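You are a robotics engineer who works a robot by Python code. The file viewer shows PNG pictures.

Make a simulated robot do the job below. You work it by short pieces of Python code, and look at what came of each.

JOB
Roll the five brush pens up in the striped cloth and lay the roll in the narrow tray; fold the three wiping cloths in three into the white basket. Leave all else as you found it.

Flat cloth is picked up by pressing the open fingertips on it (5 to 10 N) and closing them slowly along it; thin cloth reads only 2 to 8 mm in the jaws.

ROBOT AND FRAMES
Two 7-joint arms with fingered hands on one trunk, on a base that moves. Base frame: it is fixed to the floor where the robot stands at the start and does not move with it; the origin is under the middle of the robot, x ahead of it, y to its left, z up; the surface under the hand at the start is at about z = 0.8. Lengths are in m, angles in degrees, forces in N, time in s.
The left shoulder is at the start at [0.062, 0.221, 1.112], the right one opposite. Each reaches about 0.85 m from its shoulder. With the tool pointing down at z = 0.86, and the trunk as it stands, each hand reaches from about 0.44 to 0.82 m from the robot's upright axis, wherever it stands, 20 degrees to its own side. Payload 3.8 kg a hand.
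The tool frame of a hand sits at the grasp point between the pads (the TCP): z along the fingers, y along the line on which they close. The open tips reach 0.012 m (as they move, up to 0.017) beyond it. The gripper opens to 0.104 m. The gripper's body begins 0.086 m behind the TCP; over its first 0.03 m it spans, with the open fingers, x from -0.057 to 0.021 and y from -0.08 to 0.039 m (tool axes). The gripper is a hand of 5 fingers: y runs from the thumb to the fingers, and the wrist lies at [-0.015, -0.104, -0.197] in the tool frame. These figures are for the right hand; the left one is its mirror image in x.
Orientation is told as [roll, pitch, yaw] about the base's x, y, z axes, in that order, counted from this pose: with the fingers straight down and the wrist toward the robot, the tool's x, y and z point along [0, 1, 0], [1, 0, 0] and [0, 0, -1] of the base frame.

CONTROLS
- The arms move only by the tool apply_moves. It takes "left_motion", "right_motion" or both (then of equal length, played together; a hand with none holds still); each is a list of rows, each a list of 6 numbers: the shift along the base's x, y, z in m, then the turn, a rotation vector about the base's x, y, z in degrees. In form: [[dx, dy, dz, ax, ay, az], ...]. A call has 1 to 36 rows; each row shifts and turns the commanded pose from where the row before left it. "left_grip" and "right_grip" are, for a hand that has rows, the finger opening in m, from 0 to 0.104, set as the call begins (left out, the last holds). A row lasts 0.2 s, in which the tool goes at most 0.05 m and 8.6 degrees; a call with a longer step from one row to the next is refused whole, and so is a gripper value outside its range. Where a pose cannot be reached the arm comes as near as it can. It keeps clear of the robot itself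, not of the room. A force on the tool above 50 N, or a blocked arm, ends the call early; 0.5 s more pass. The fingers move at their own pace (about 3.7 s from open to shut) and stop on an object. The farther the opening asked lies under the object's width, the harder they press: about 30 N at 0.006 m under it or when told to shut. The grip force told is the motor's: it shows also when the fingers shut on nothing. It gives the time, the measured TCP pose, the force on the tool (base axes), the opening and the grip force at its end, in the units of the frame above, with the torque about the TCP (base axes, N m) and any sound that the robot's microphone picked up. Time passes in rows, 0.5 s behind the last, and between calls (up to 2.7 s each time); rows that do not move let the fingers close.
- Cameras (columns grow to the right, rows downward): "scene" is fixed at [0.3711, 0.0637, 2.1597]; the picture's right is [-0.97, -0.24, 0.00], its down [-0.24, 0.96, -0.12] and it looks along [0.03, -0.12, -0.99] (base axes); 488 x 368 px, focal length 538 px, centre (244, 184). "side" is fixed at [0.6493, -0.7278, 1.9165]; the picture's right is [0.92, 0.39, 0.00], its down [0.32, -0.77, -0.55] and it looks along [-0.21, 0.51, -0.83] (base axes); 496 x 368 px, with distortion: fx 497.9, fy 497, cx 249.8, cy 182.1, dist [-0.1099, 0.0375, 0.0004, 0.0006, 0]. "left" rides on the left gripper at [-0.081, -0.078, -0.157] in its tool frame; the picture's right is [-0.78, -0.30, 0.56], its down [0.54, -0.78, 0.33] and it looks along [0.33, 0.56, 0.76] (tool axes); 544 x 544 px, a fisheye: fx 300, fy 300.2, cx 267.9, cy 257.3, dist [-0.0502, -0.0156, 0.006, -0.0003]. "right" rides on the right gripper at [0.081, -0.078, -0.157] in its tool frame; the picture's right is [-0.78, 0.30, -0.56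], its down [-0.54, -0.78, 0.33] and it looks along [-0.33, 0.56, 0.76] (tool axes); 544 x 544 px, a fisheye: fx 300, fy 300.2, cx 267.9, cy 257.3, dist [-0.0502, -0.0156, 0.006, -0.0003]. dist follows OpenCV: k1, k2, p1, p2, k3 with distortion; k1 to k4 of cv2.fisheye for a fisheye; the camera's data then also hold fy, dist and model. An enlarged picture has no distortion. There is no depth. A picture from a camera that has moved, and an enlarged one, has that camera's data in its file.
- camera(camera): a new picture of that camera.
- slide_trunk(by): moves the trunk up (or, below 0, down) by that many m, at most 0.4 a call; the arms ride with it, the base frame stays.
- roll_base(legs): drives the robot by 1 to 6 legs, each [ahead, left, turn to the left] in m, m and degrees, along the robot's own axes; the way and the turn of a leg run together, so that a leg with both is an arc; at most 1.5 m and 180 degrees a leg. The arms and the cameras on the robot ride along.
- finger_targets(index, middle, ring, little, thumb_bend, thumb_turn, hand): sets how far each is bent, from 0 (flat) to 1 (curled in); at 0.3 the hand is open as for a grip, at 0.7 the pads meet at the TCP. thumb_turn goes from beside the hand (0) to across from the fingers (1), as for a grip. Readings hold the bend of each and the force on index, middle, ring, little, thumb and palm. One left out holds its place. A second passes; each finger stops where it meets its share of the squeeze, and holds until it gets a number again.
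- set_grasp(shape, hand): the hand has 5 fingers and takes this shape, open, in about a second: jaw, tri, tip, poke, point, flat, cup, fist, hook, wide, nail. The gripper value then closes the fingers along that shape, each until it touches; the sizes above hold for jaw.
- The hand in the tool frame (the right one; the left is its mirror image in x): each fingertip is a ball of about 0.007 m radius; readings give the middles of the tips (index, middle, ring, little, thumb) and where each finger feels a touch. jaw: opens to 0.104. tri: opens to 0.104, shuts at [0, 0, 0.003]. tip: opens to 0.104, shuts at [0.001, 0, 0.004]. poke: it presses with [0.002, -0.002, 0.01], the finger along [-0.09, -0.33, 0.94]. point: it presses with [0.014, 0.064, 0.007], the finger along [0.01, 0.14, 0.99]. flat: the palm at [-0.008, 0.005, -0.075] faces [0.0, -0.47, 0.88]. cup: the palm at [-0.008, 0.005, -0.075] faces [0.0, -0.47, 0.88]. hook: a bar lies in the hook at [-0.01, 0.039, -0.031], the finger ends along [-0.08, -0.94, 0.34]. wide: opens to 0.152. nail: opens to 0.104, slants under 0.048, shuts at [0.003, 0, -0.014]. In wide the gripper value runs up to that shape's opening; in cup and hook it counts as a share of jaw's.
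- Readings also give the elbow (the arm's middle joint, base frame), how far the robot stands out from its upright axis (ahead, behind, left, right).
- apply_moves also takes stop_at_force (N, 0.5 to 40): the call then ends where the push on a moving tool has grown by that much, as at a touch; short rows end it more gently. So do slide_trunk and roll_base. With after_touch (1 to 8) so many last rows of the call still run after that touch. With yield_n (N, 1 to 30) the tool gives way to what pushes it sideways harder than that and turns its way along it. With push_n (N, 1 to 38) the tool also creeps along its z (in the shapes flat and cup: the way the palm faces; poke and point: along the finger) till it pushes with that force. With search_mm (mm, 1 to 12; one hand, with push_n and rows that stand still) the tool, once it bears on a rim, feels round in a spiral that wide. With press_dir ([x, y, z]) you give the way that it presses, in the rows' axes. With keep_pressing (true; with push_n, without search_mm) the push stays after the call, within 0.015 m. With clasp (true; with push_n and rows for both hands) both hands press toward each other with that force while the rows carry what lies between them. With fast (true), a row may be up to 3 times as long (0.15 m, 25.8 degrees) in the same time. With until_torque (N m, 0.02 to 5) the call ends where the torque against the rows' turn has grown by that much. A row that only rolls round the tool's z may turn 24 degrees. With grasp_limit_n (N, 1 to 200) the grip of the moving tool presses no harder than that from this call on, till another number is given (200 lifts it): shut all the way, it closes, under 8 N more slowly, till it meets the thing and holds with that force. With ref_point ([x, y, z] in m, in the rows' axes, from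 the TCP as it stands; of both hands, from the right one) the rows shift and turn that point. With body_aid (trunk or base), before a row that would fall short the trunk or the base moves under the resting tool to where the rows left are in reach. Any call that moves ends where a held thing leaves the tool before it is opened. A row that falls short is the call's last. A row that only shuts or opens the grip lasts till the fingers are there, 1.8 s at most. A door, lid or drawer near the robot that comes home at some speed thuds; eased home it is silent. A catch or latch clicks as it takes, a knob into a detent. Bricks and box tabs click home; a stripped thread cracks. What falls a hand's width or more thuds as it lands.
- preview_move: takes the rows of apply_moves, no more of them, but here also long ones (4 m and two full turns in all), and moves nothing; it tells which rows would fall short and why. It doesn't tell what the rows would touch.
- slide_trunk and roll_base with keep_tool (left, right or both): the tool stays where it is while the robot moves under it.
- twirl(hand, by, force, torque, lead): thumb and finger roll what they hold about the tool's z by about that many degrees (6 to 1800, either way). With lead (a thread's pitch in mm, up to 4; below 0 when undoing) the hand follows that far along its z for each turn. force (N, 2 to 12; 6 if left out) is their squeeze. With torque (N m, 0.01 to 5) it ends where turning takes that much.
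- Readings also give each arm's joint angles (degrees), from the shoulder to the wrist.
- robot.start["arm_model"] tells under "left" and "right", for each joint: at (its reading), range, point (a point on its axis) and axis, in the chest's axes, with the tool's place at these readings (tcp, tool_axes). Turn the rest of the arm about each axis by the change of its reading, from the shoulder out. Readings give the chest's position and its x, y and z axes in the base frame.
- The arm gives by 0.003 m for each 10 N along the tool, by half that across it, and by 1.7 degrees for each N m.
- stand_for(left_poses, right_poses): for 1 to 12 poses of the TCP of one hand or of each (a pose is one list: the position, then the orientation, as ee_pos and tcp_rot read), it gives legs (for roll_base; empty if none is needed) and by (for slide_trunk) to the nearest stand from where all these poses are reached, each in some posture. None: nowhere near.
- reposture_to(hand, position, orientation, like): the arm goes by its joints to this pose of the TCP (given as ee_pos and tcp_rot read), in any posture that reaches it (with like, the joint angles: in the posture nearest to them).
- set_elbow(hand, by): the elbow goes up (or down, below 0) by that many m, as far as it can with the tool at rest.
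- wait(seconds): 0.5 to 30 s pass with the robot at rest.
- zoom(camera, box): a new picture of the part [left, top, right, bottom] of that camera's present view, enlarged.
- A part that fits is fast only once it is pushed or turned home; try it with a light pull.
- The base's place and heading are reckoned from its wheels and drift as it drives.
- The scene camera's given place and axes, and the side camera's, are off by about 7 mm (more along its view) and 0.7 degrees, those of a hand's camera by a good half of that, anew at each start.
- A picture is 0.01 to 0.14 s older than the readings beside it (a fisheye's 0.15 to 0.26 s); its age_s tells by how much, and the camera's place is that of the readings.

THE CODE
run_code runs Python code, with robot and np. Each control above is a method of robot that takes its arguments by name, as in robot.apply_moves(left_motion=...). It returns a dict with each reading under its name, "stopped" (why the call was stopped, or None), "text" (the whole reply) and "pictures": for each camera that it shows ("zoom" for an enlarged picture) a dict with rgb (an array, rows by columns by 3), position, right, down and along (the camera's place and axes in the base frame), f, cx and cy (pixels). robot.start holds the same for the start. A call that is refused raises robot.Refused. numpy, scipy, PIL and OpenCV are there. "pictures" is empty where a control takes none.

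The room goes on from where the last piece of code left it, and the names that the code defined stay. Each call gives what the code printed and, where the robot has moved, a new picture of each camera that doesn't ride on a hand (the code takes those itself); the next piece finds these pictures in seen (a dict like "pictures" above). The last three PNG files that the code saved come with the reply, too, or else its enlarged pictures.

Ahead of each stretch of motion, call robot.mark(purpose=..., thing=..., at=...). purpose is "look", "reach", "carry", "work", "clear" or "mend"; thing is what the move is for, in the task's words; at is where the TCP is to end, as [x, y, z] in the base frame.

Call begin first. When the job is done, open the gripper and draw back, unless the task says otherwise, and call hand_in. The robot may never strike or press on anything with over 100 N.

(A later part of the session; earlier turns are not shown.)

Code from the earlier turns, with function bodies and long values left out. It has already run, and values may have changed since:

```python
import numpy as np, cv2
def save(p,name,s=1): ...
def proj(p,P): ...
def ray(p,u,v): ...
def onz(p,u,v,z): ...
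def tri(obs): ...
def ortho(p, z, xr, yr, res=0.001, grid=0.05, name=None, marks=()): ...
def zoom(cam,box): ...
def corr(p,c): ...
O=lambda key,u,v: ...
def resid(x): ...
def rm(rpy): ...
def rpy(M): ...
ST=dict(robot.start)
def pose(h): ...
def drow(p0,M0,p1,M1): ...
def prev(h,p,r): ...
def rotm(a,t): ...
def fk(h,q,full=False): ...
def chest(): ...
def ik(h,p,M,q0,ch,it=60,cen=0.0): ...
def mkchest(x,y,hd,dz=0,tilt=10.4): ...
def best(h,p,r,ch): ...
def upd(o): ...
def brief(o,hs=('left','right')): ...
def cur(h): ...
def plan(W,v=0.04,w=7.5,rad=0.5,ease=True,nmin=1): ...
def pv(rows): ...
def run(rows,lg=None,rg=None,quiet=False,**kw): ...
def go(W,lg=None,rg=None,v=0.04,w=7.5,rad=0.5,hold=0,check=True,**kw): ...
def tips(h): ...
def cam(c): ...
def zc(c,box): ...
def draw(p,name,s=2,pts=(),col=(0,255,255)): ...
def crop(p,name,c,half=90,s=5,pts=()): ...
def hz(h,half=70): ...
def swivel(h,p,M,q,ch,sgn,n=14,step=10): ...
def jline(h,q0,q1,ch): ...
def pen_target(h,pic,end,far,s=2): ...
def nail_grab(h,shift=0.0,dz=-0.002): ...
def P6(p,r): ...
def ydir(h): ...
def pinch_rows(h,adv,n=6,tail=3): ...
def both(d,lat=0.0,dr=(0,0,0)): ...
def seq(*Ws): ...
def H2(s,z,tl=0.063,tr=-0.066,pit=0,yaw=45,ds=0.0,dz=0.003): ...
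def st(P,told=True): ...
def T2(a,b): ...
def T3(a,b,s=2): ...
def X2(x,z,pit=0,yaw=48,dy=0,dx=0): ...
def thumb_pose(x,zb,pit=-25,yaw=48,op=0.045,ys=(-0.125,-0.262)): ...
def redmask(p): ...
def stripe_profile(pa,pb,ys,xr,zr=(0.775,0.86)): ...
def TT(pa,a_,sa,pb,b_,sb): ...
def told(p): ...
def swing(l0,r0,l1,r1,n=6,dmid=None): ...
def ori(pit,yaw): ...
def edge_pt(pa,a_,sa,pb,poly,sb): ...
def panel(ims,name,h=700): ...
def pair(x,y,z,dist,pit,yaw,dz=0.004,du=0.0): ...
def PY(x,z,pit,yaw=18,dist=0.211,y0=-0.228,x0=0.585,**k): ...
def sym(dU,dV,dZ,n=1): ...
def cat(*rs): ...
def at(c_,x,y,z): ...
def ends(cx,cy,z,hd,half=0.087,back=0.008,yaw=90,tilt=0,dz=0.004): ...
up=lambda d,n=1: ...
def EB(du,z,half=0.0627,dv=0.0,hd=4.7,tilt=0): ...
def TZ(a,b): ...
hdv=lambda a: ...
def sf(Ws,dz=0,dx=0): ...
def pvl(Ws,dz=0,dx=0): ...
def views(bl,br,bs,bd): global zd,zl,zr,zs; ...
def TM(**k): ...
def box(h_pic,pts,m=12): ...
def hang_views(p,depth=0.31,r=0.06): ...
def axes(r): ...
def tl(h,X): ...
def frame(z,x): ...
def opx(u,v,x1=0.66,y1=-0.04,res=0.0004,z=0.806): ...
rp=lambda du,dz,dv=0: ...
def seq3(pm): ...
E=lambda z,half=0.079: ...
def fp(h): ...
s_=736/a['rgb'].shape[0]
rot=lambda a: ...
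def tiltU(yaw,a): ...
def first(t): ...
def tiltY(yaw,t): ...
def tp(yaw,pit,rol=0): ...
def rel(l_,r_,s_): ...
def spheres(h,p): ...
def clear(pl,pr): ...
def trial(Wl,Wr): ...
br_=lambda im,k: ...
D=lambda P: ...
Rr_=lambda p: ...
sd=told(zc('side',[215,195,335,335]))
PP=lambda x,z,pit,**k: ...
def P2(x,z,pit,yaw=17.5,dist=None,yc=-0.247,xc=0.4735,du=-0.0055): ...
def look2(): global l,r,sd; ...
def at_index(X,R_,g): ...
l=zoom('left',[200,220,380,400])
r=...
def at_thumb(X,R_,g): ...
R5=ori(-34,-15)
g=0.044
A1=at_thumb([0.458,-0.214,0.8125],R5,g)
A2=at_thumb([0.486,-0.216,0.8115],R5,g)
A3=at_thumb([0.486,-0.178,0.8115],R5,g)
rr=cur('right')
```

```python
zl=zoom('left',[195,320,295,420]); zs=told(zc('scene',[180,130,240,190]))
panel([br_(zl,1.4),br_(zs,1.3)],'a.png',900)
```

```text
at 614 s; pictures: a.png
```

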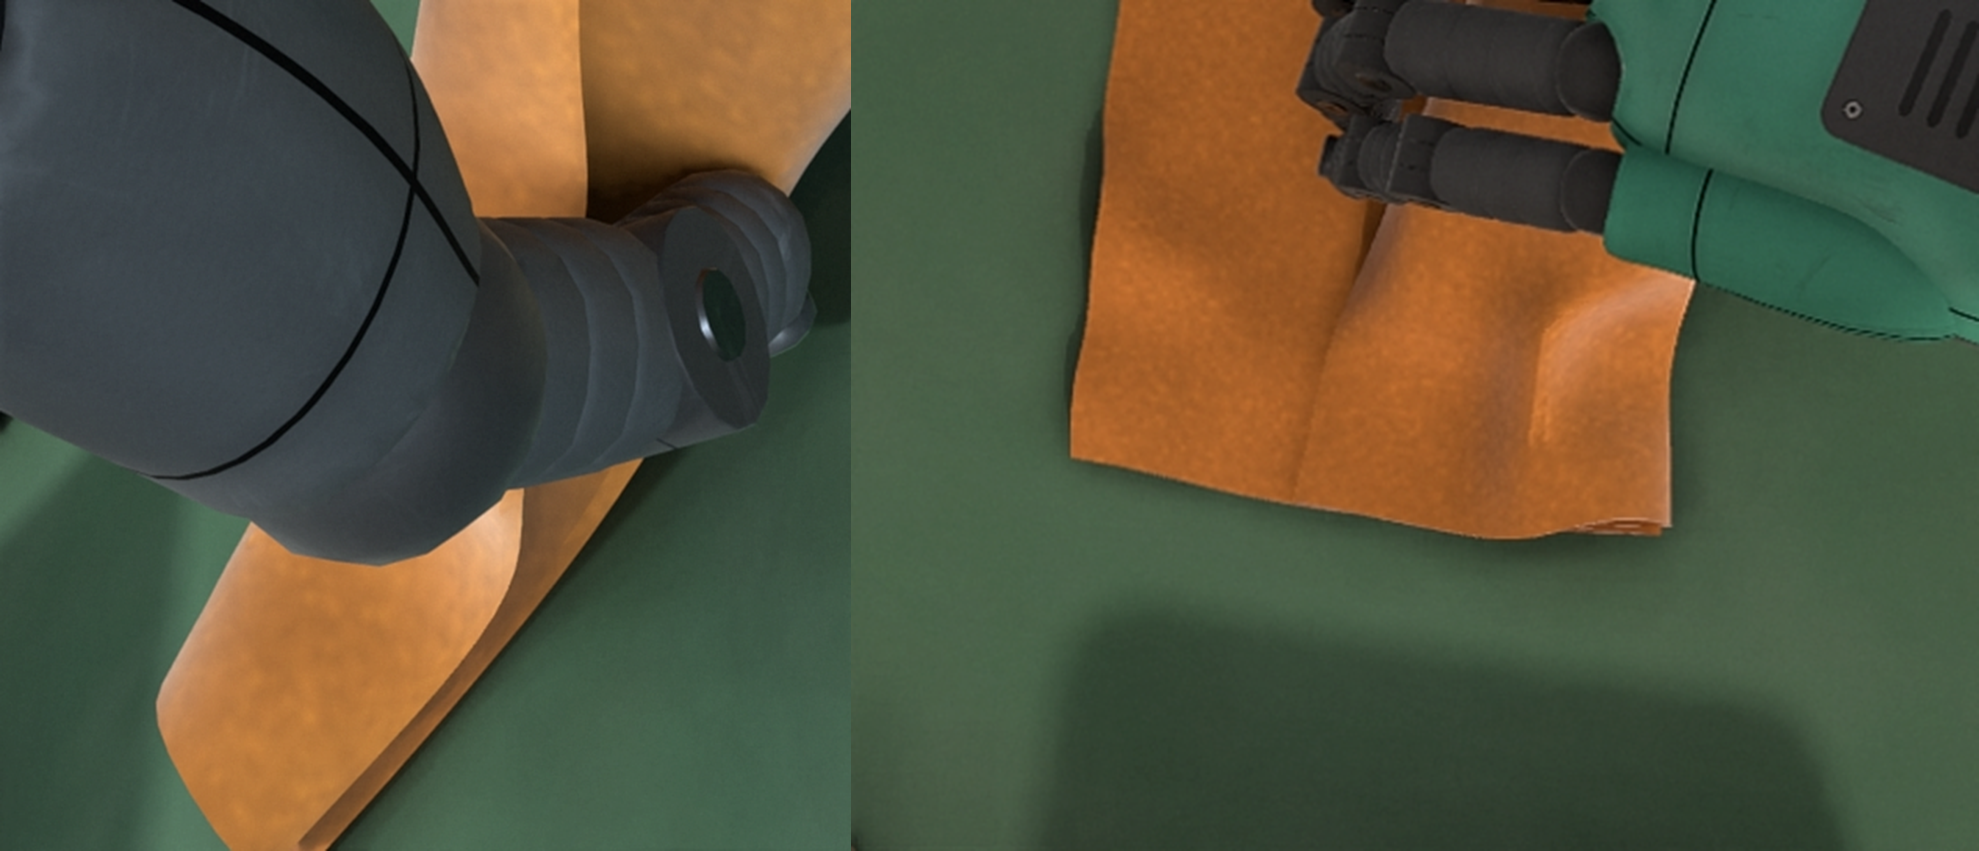

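```python
A3=at_thumb([0.489,-0.196,0.8165],R5,0.036)
o=go({'left':[A3]},lg=0.036,v=0.006,w=4,rad=0.3)
print(tips('left'))
zl=zoom('left',[190,230,390,430]); zs=told(zc('scene',[175,110,255,190]))
panel([br_(zl,1.4),br_(zs,1.3)],'a.png',900)
```

```text
preview 5 rows: every row is in reach
t 615.1 stopped: None
  left p [0.5083, -0.2013, 0.8324] r [9.5, -32.8, -13.2] F [0.6, 0.5, -1.1] gap 0.0359 gf 0.1 ff [0.0, 0.1, 0.0, 0.0, 0.1, 0.1] q [92.0, 18.3, -127.5, 112.0, -4.0, -80.7, 114.0]
  | left joints allow a turn about the tool's z of: [90.0, -90.0]
[[ 0.5302 -0.2121  0.8422]
 [ 0.5319 -0.195   0.8448]
 [ 0.5331 -0.1795  0.8502]
 [ 0.5304 -0.1649  0.863 ]
 [ 0.4892 -0.1962  0.8153]]
at 615 s; pictures: scene, side, a.png
```

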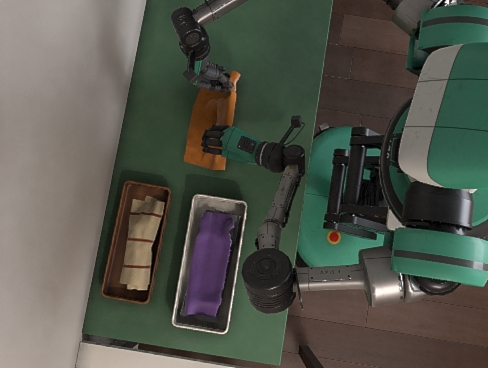

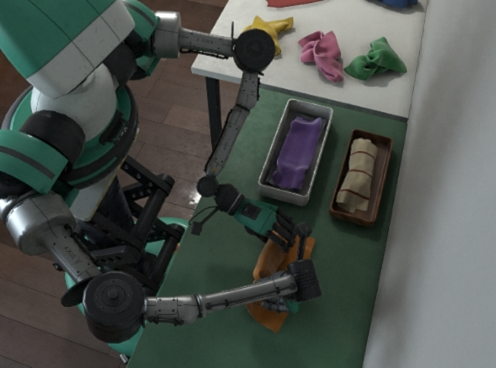

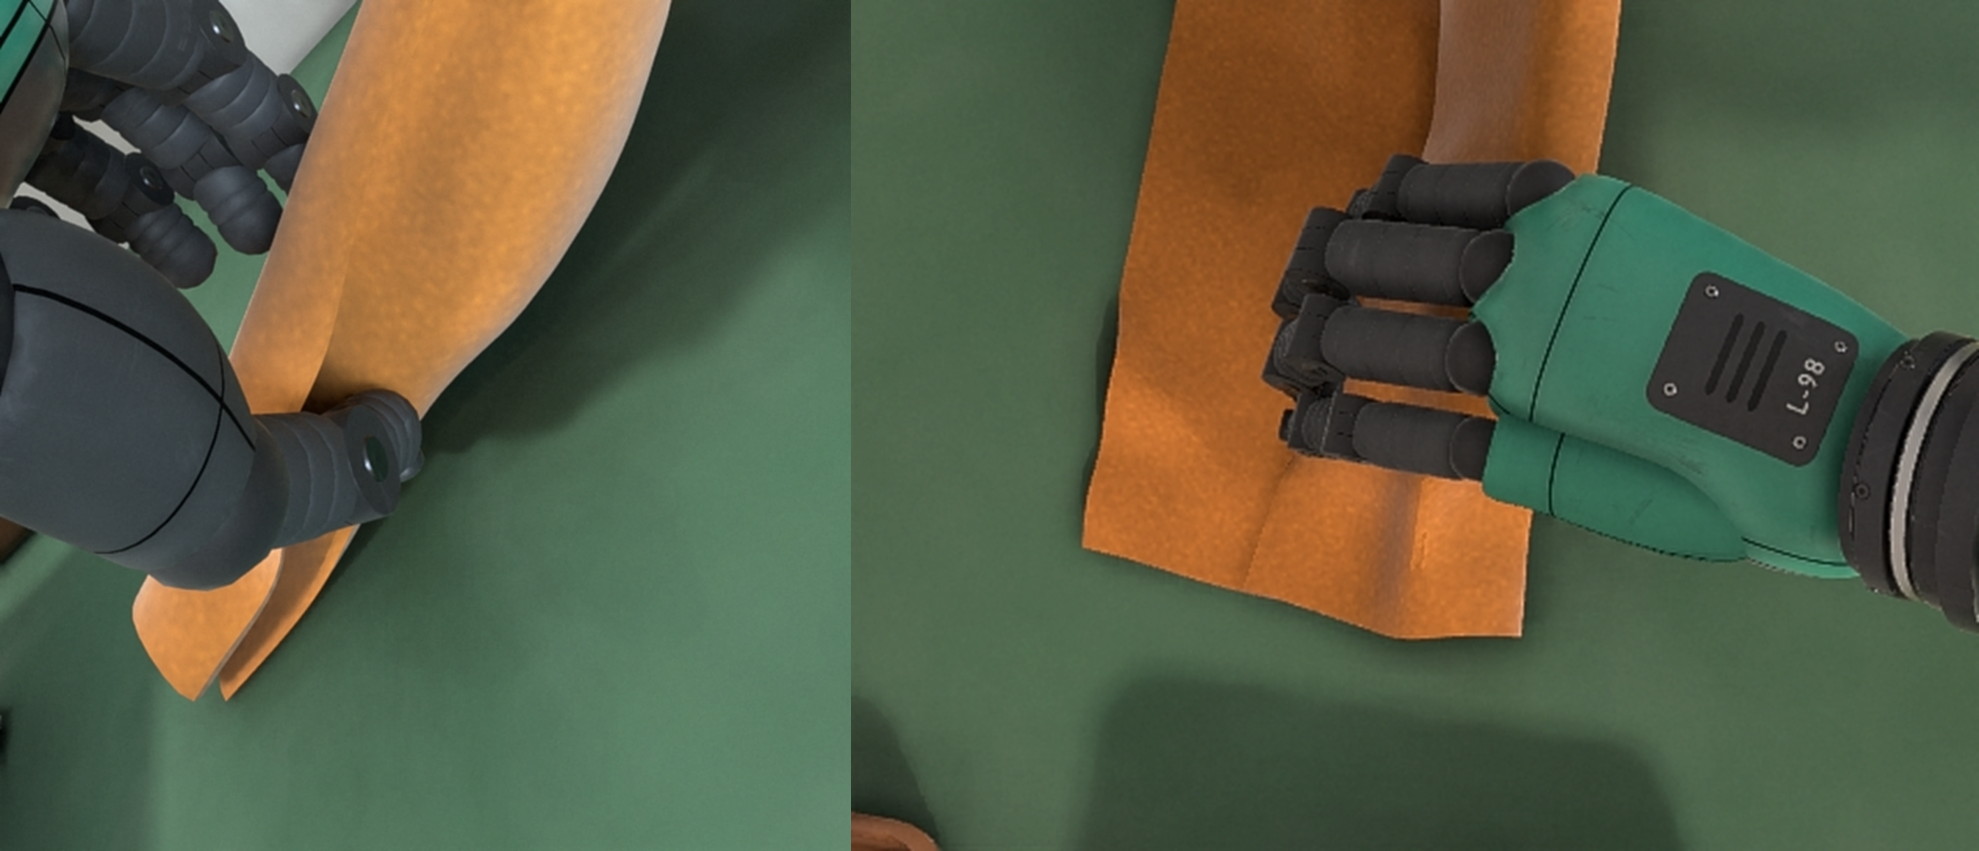

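```python
A4=at_thumb([0.493,-0.176,0.824],R5,0.026)
o=go({'left':[A4]},lg=0.026,v=0.006,w=4,rad=0.3)
print(tips('left'))
zl=zoom('left',[190,230,390,430]); zs=told(zc('scene',[175,110,255,190]))
panel([br_(zl,1.4),br_(zs,1.3)],'a.png',900)
```

```text
preview 5 rows: every row is in reach
t 616.6 stopped: None
  left p [0.5082, -0.1802, 0.8377] r [10.3, -33.0, -13.6] F [0.5, 0.5, -1.1] gap 0.025 gf 0.1 ff [0.0, 0.0, 0.0, 0.0, 0.0, 0.0] q [91.1, 23.7, -126.2, 114.9, -7.0, -79.9, 111.0]
  | left joints allow a turn about the tool's z of: [90.0, -70.0]
[[ 0.5257 -0.1899  0.8451]
 [ 0.5284 -0.1731  0.8471]
 [ 0.5294 -0.1577  0.8526]
 [ 0.5253 -0.1435  0.8656]
 [ 0.4923 -0.1766  0.824 ]]
at 617 s; pictures: scene, side, a.png
```

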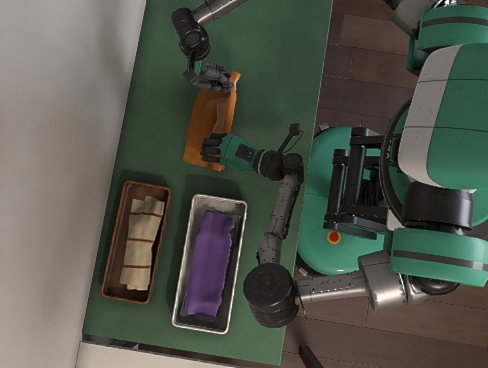

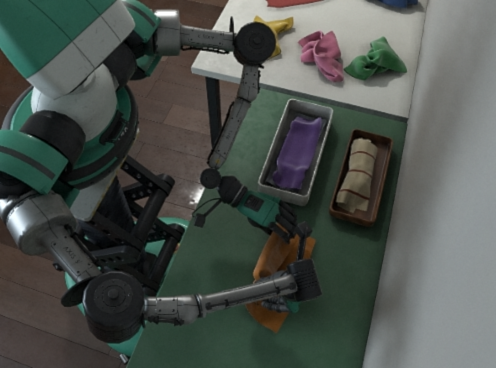

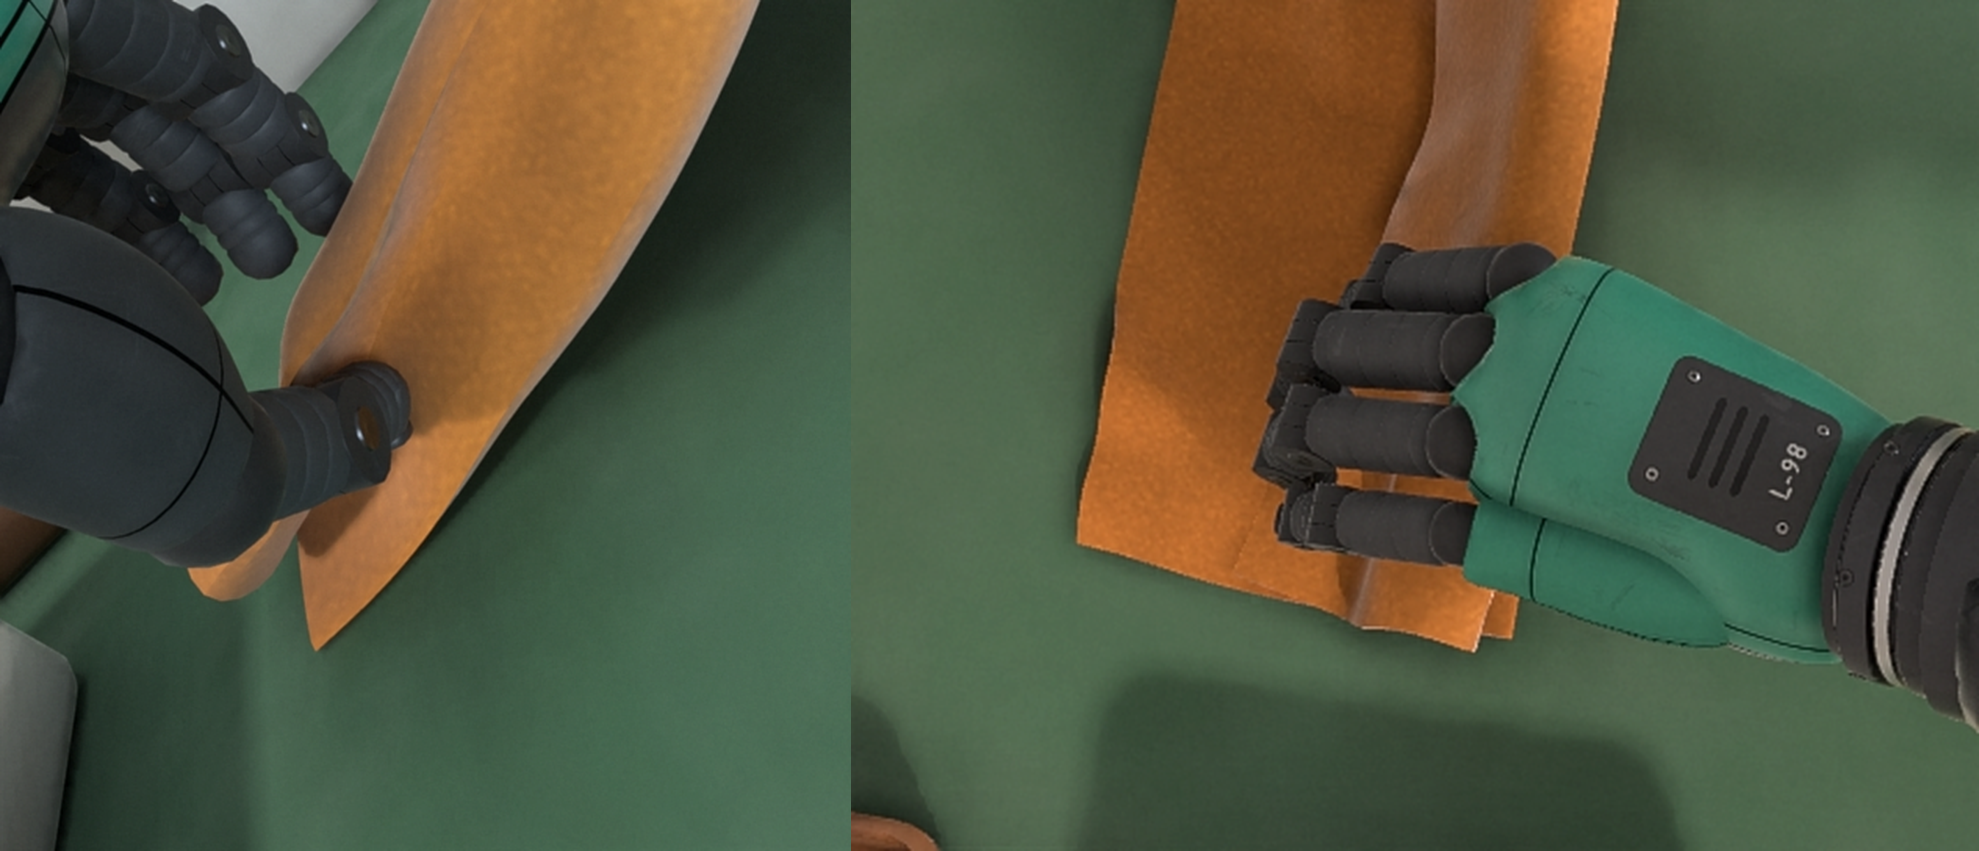

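```python
o=run({'left':[list(ydir('left')*0.002)+[0,0,0]]*3+[[0]*6]*4},lg=0.0,grasp_limit_n=18)
print(tips('left'))
look2()
```

```text
t 618.1 stopped: None
  left p [0.514, -0.1816, 0.8376] r [10.3, -33.0, -13.6] F [0.6, 0.2, -1.1] gap 0.0 gf 18.1 ff [0.0, 0.0, 0.0, 0.0, 0.0, 0.1] q [91.0, 23.5, -125.7, 113.8, -6.6, -79.0, 110.8]
  | left joints allow a turn about the tool's z of: [90.0, -90.0]
[[ 0.5184 -0.1897  0.8347]
 [ 0.5203 -0.1704  0.8373]
 [ 0.5178 -0.1548  0.8418]
 [ 0.5152 -0.1403  0.855 ]
 [ 0.5088 -0.1786  0.8295]]
at 618 s; pictures: scene, side, a.png, b.png
```

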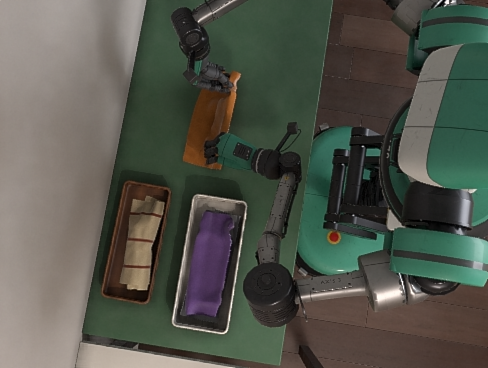

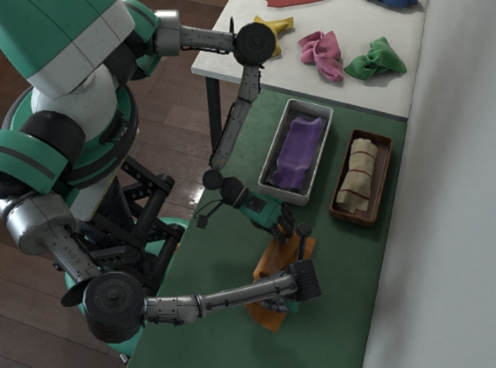

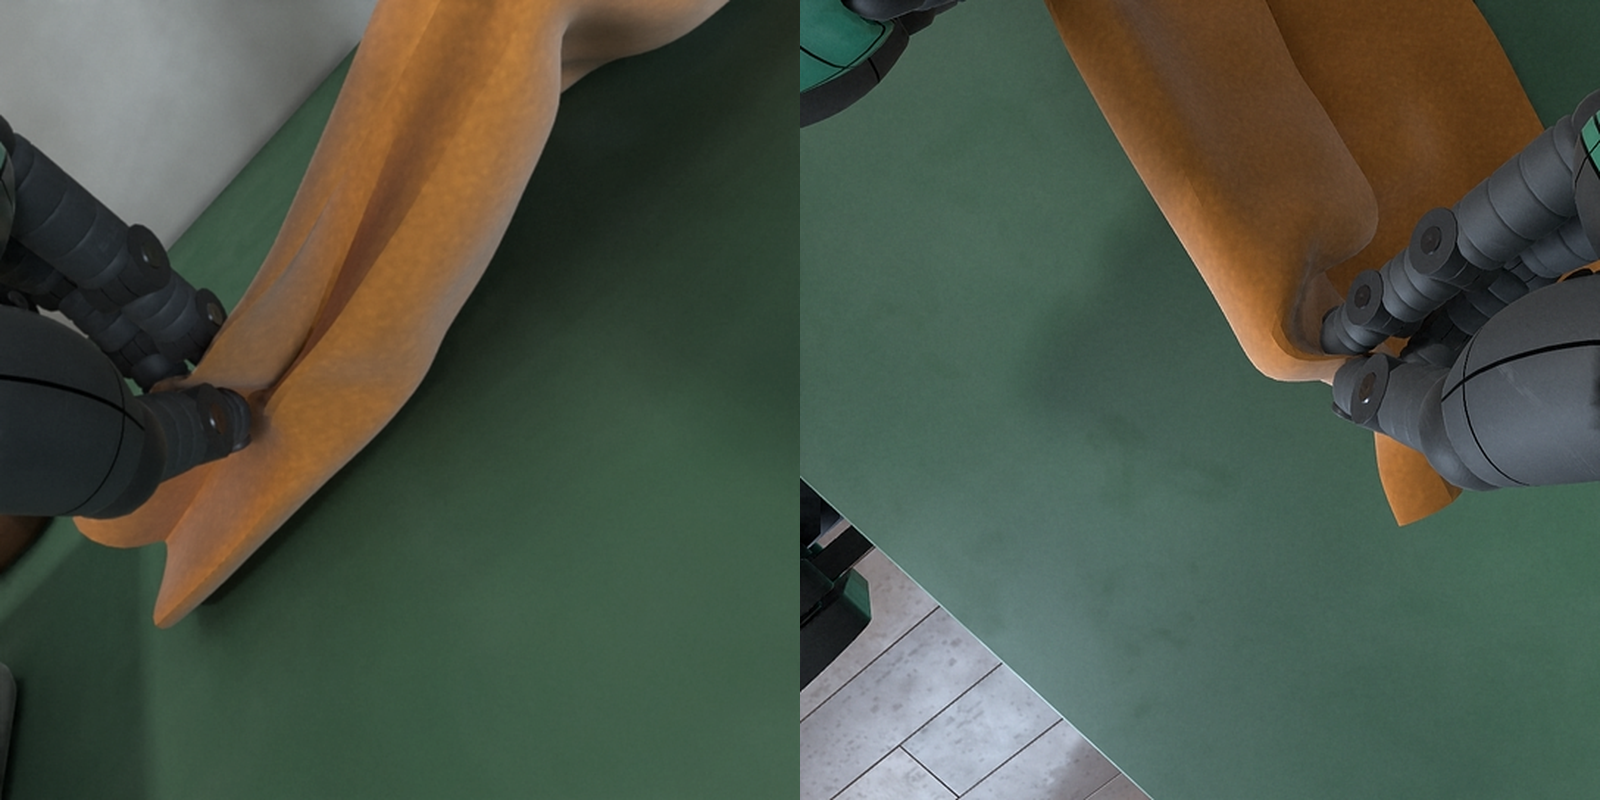

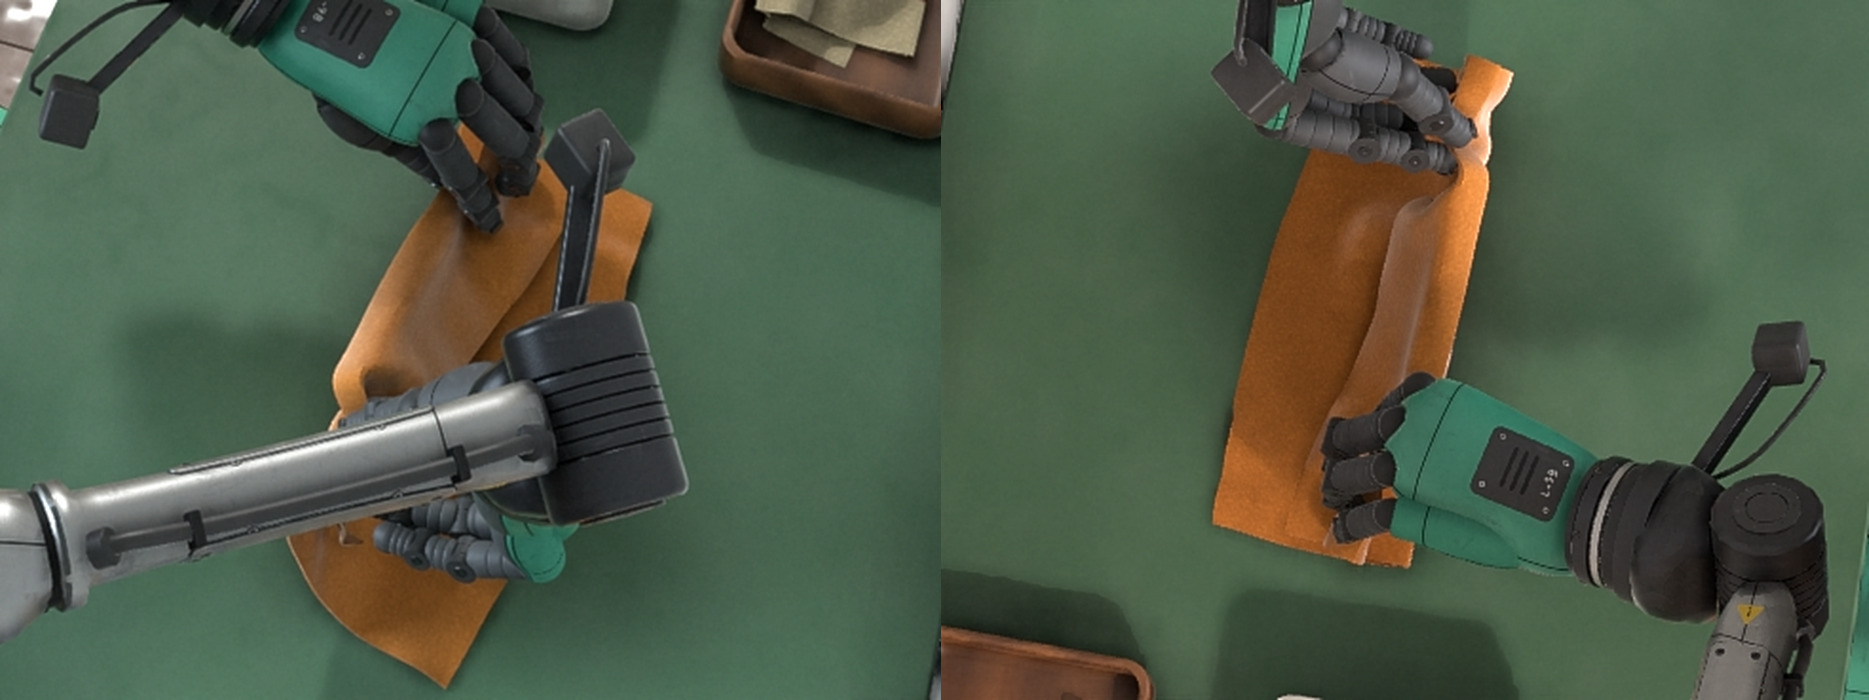

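```python
ortho(told(zc('scene',[150,40,320,210])),0.803,(0.36,0.66),(-0.43,-0.08),res=0.0004,grid=0.02,name='b.png')
ortho(told(zc('side',[215,190,365,340])),0.803,(0.36,0.66),(-0.43,-0.08),res=0.0004,grid=0.02,name='a.png')
for d in (0.15,0.155,0.16):
    for yw in (18,20,22,24,26):
        p=pair(0.51,-0.26,0.885,d,55,yw,dz=0.002,du=-0.002); print(d,yw,round(clear(p['left'],p['right']),3),end=' | ')
    print()
```

```text
0.15 18 -0.012 | 0.15 20 -0.005 | 0.15 22 0.002 | 0.15 24 0.01 | 0.15 26 0.017 | 
0.155 18 -0.007 | 0.155 20 0.0 | 0.155 22 0.007 | 0.155 24 0.015 | 0.155 26 0.022 | 
0.16 18 -0.002 | 0.16 20 0.005 | 0.16 22 0.012 | 0.16 24 0.02 | 0.16 26 0.027 |
at 618 s; pictures: b.png, a.png
```

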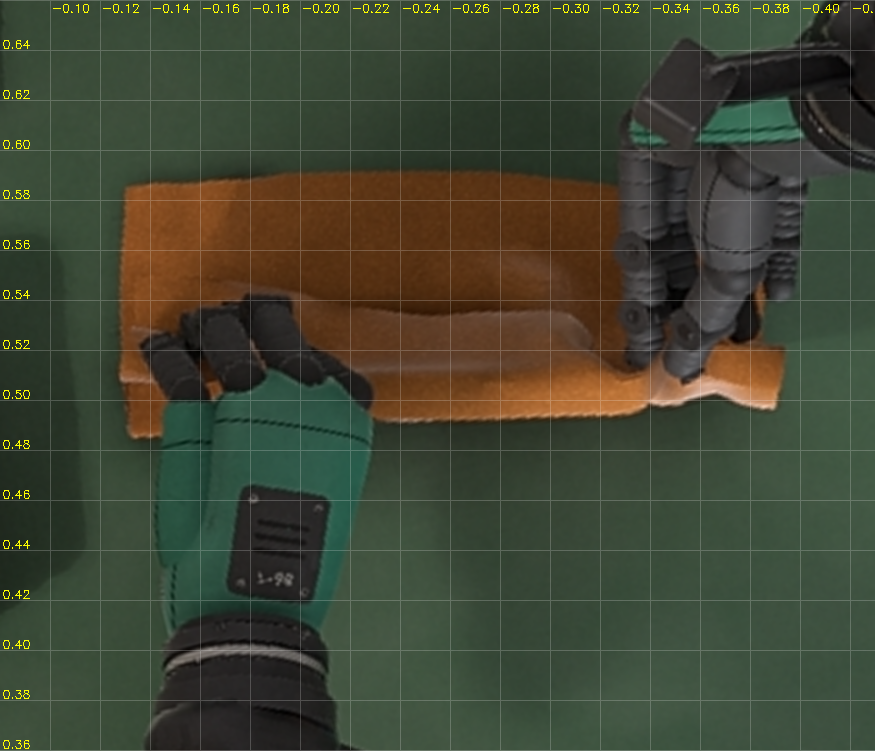

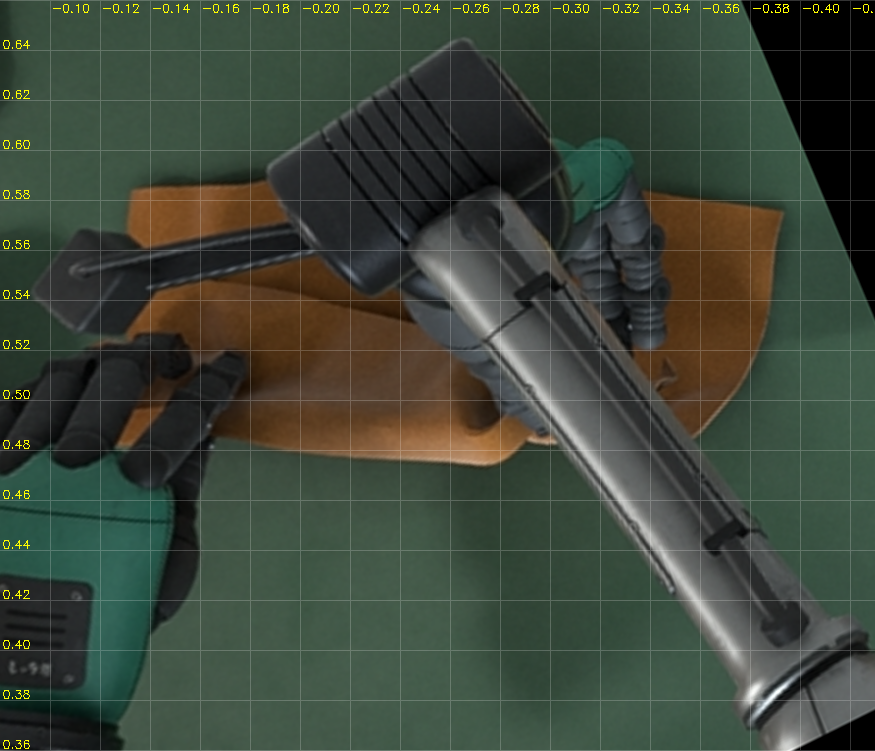

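```python
def Q(x,z,pit,yaw=22,d=0.154,yc=-0.260,dx=0.002,dz=0.002):
    return {'left':np.r_[x+dx,yc+d/2,z+dz,ori(pit,-yaw)],'right':np.r_[x-dx,yc-d/2,z,ori(pit,yaw)]}
q1=Q(0.503,0.882,58)
Lm=np.r_[0.508,-0.183,0.868,ori(10,-20)]; Rm=np.r_[0.510,-0.333,0.884,ori(54,21)]
W=trial([Lm,q1['left']],[Rm,q1['right']])
for q in [Q(0.498,0.861,62),Q(0.514,0.849,59),Q(0.534,0.836,53),Q(0.557,0.827,39)]:
    print(round(clear(q['left'],q['right']),3),end=' ')
S=seq(q1,Q(0.498,0.861,62),Q(0.514,0.849,59),Q(0.534,0.836,53),Q(0.557,0.827,39))
_=trial([Lm]+S['left'],[Rm]+S['right'])
```

```text
14 clear 0.008 dist 0.151-0.154 every row is in reach
0.008 0.008 0.008 0.008 18 clear 0.008 dist 0.151-0.154 every row is in reach
at 618 s; pictures: scene, side
```

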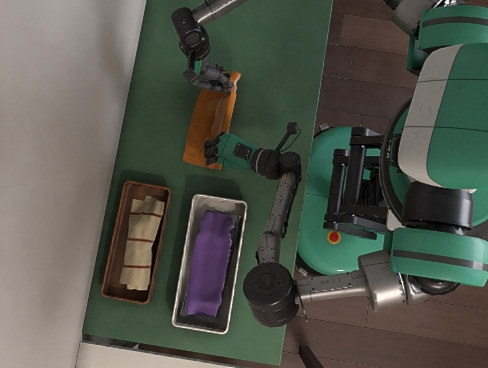

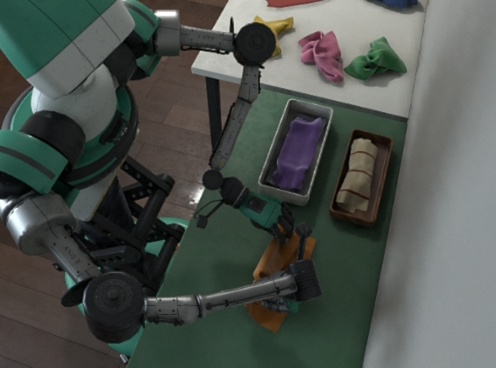

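```python
robot.mark(purpose='work',thing='orange wiping cloth',at=[float(v) for v in q1['left'][:3]])
o=go(W,v=0.03,w=7)
def look3():
    global l,r,sd,s_
    l=zoom('left',[130,120,450,440]); r=zoom('right',[90,120,410,440]); panel([br_(l,1.3),br_(r,1.3)],'a.png',900)
    sd=told(zc('side',[225,200,345,340])); s_=told(zc('scene',[155,55,275,195])); panel([br_(sd,1.3),br_(s_,1.3)],'b.png',700)
look3()
```

```text
preview 15 rows: every row is in reach
t 621.9 stopped: None
  left p [0.5043, -0.183, 0.8837] r [-31.0, 52.1, -32.7] F [-0.6, -1.6, -1.6] gap 0.0 gf 17.9 ff [0.0, 0.0, 0.0, 0.0, 0.1, 0.0] q [91.4, 5.7, -104.2, 43.3, 121.6, -87.3, 18.6]
  right p [0.5011, -0.3361, 0.882] r [30.5, 51.6, 41.5] F [0.2, 1.6, 0.2] gap 0.0 gf 17.7 ff [0.0, 0.0, 0.1, 0.1, 0.0, 0.0] q [88.6, 32.8, -96.0, 64.7, 111.4, -90.1, 15.0]
  | left joints allow a turn about the tool's z of: [30.0, -50.0] / right joints allow a turn about the tool's z of: [90.0, -50.0]
at 622 s; pictures: scene, side, a.png, b.png
```

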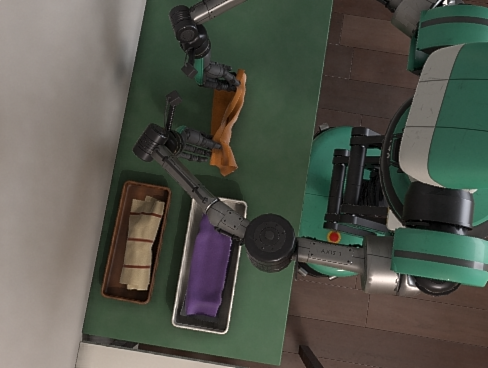

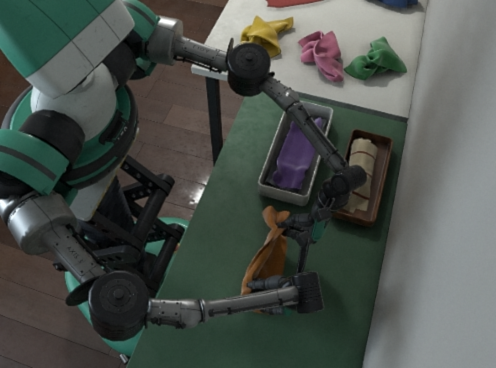

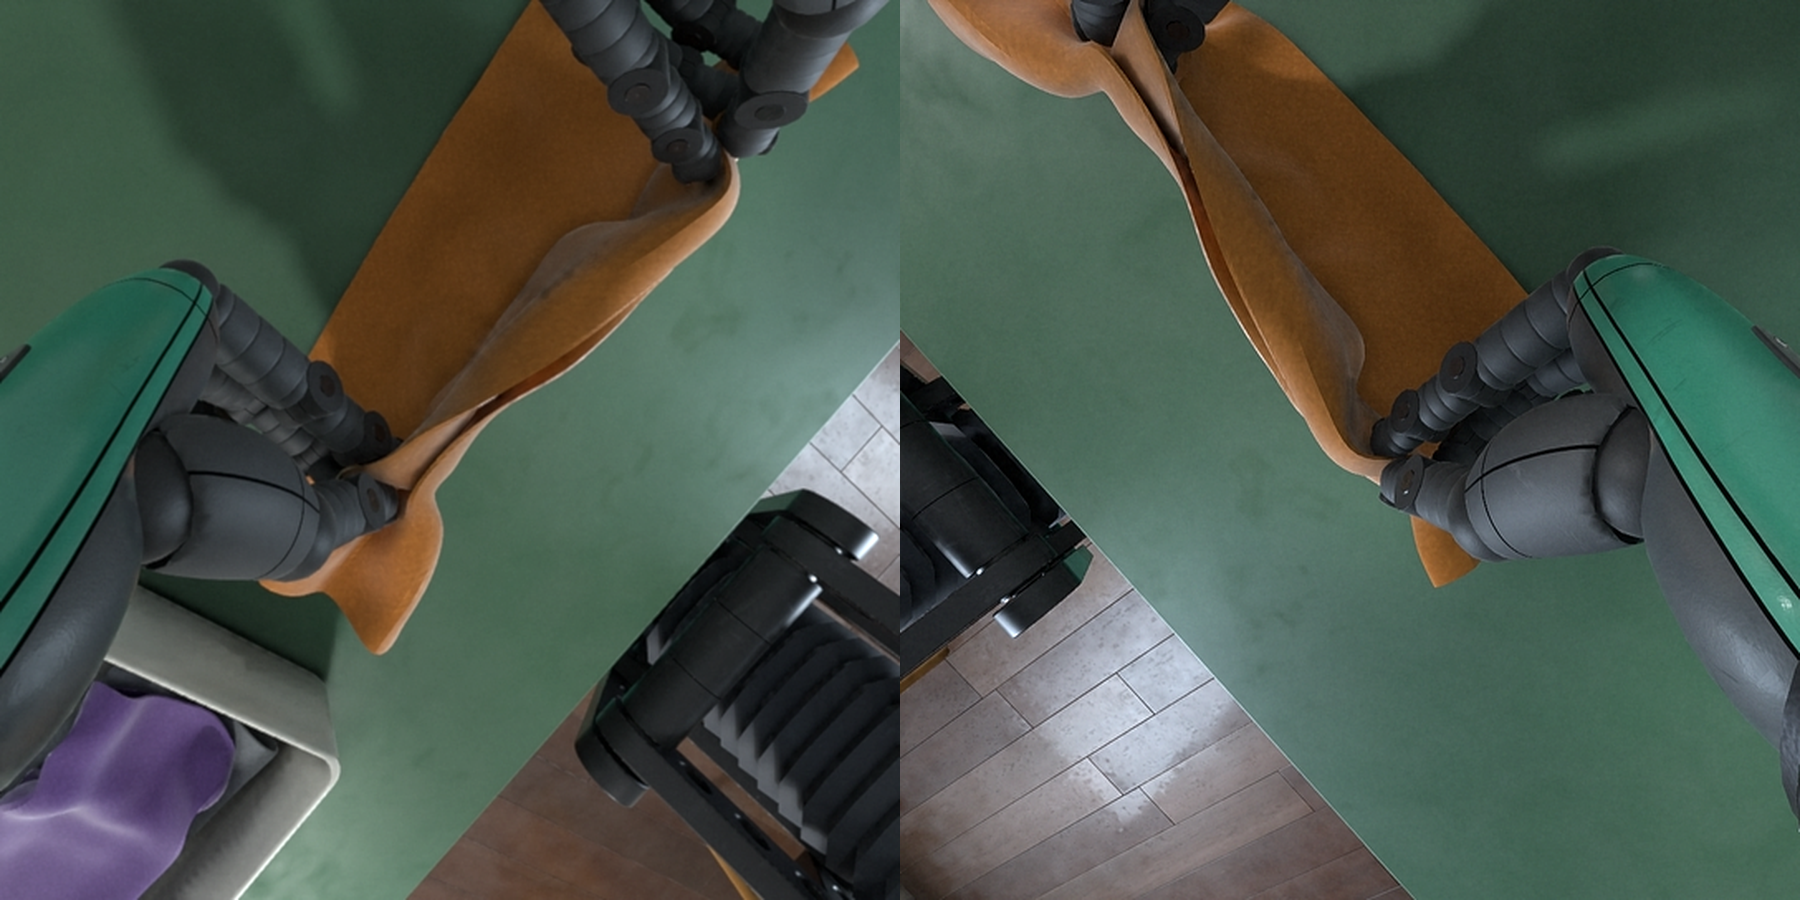

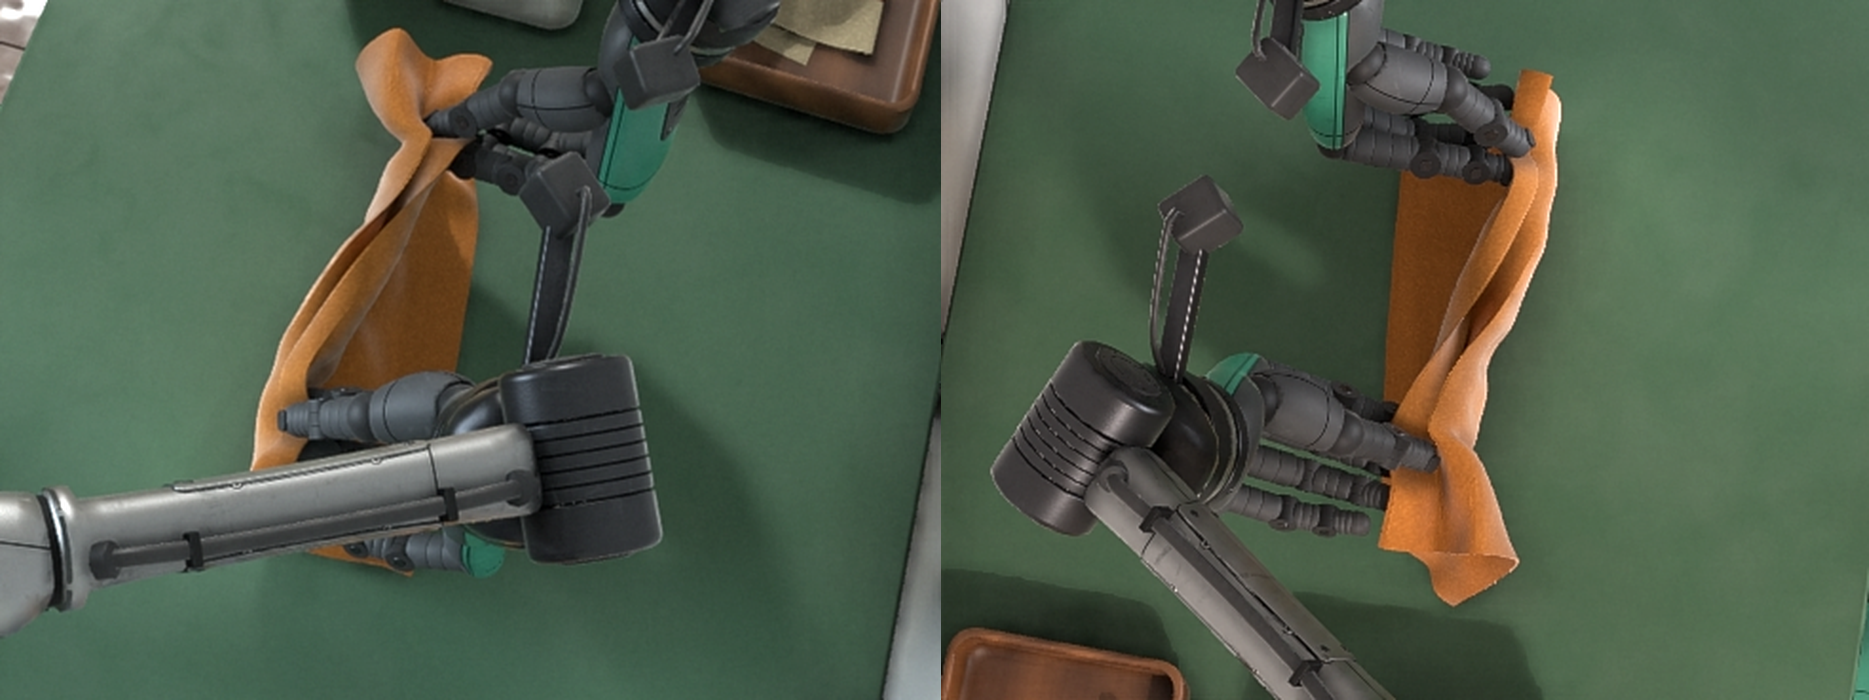

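```python
zl=zoom('left',[220,240,340,360]); zd=told(zc('side',[250,195,310,255])); zs=told(zc('scene',[195,125,255,185]))
panel([br_(zl,1.5),br_(zd,1.5),br_(zs,1.3)],'a.png',660)
ortho(told(zc('scene',[150,40,320,210])),0.803,(0.36,0.66),(-0.43,-0.08),res=0.0004,grid=0.02,name='b.png')
zr=zoom('right',[60,60,220,220]); panel([br_(zr,1.5)],'c.png',800)
print(tips('left'),tips('right'))
```

```text
[[ 0.5013 -0.1929  0.8828]
 [ 0.5035 -0.1735  0.8745]
 [ 0.5077 -0.1573  0.875 ]
 [ 0.5204 -0.1422  0.8752]
 [ 0.4982 -0.1799  0.8873]] [[ 0.4962 -0.3246  0.8794]
 [ 0.5032 -0.3456  0.8754]
 [ 0.5095 -0.361   0.8739]
 [ 0.5237 -0.3732  0.8731]
 [ 0.4951 -0.3375  0.8864]]
at 622 s; pictures: a.png, b.png, c.png
```

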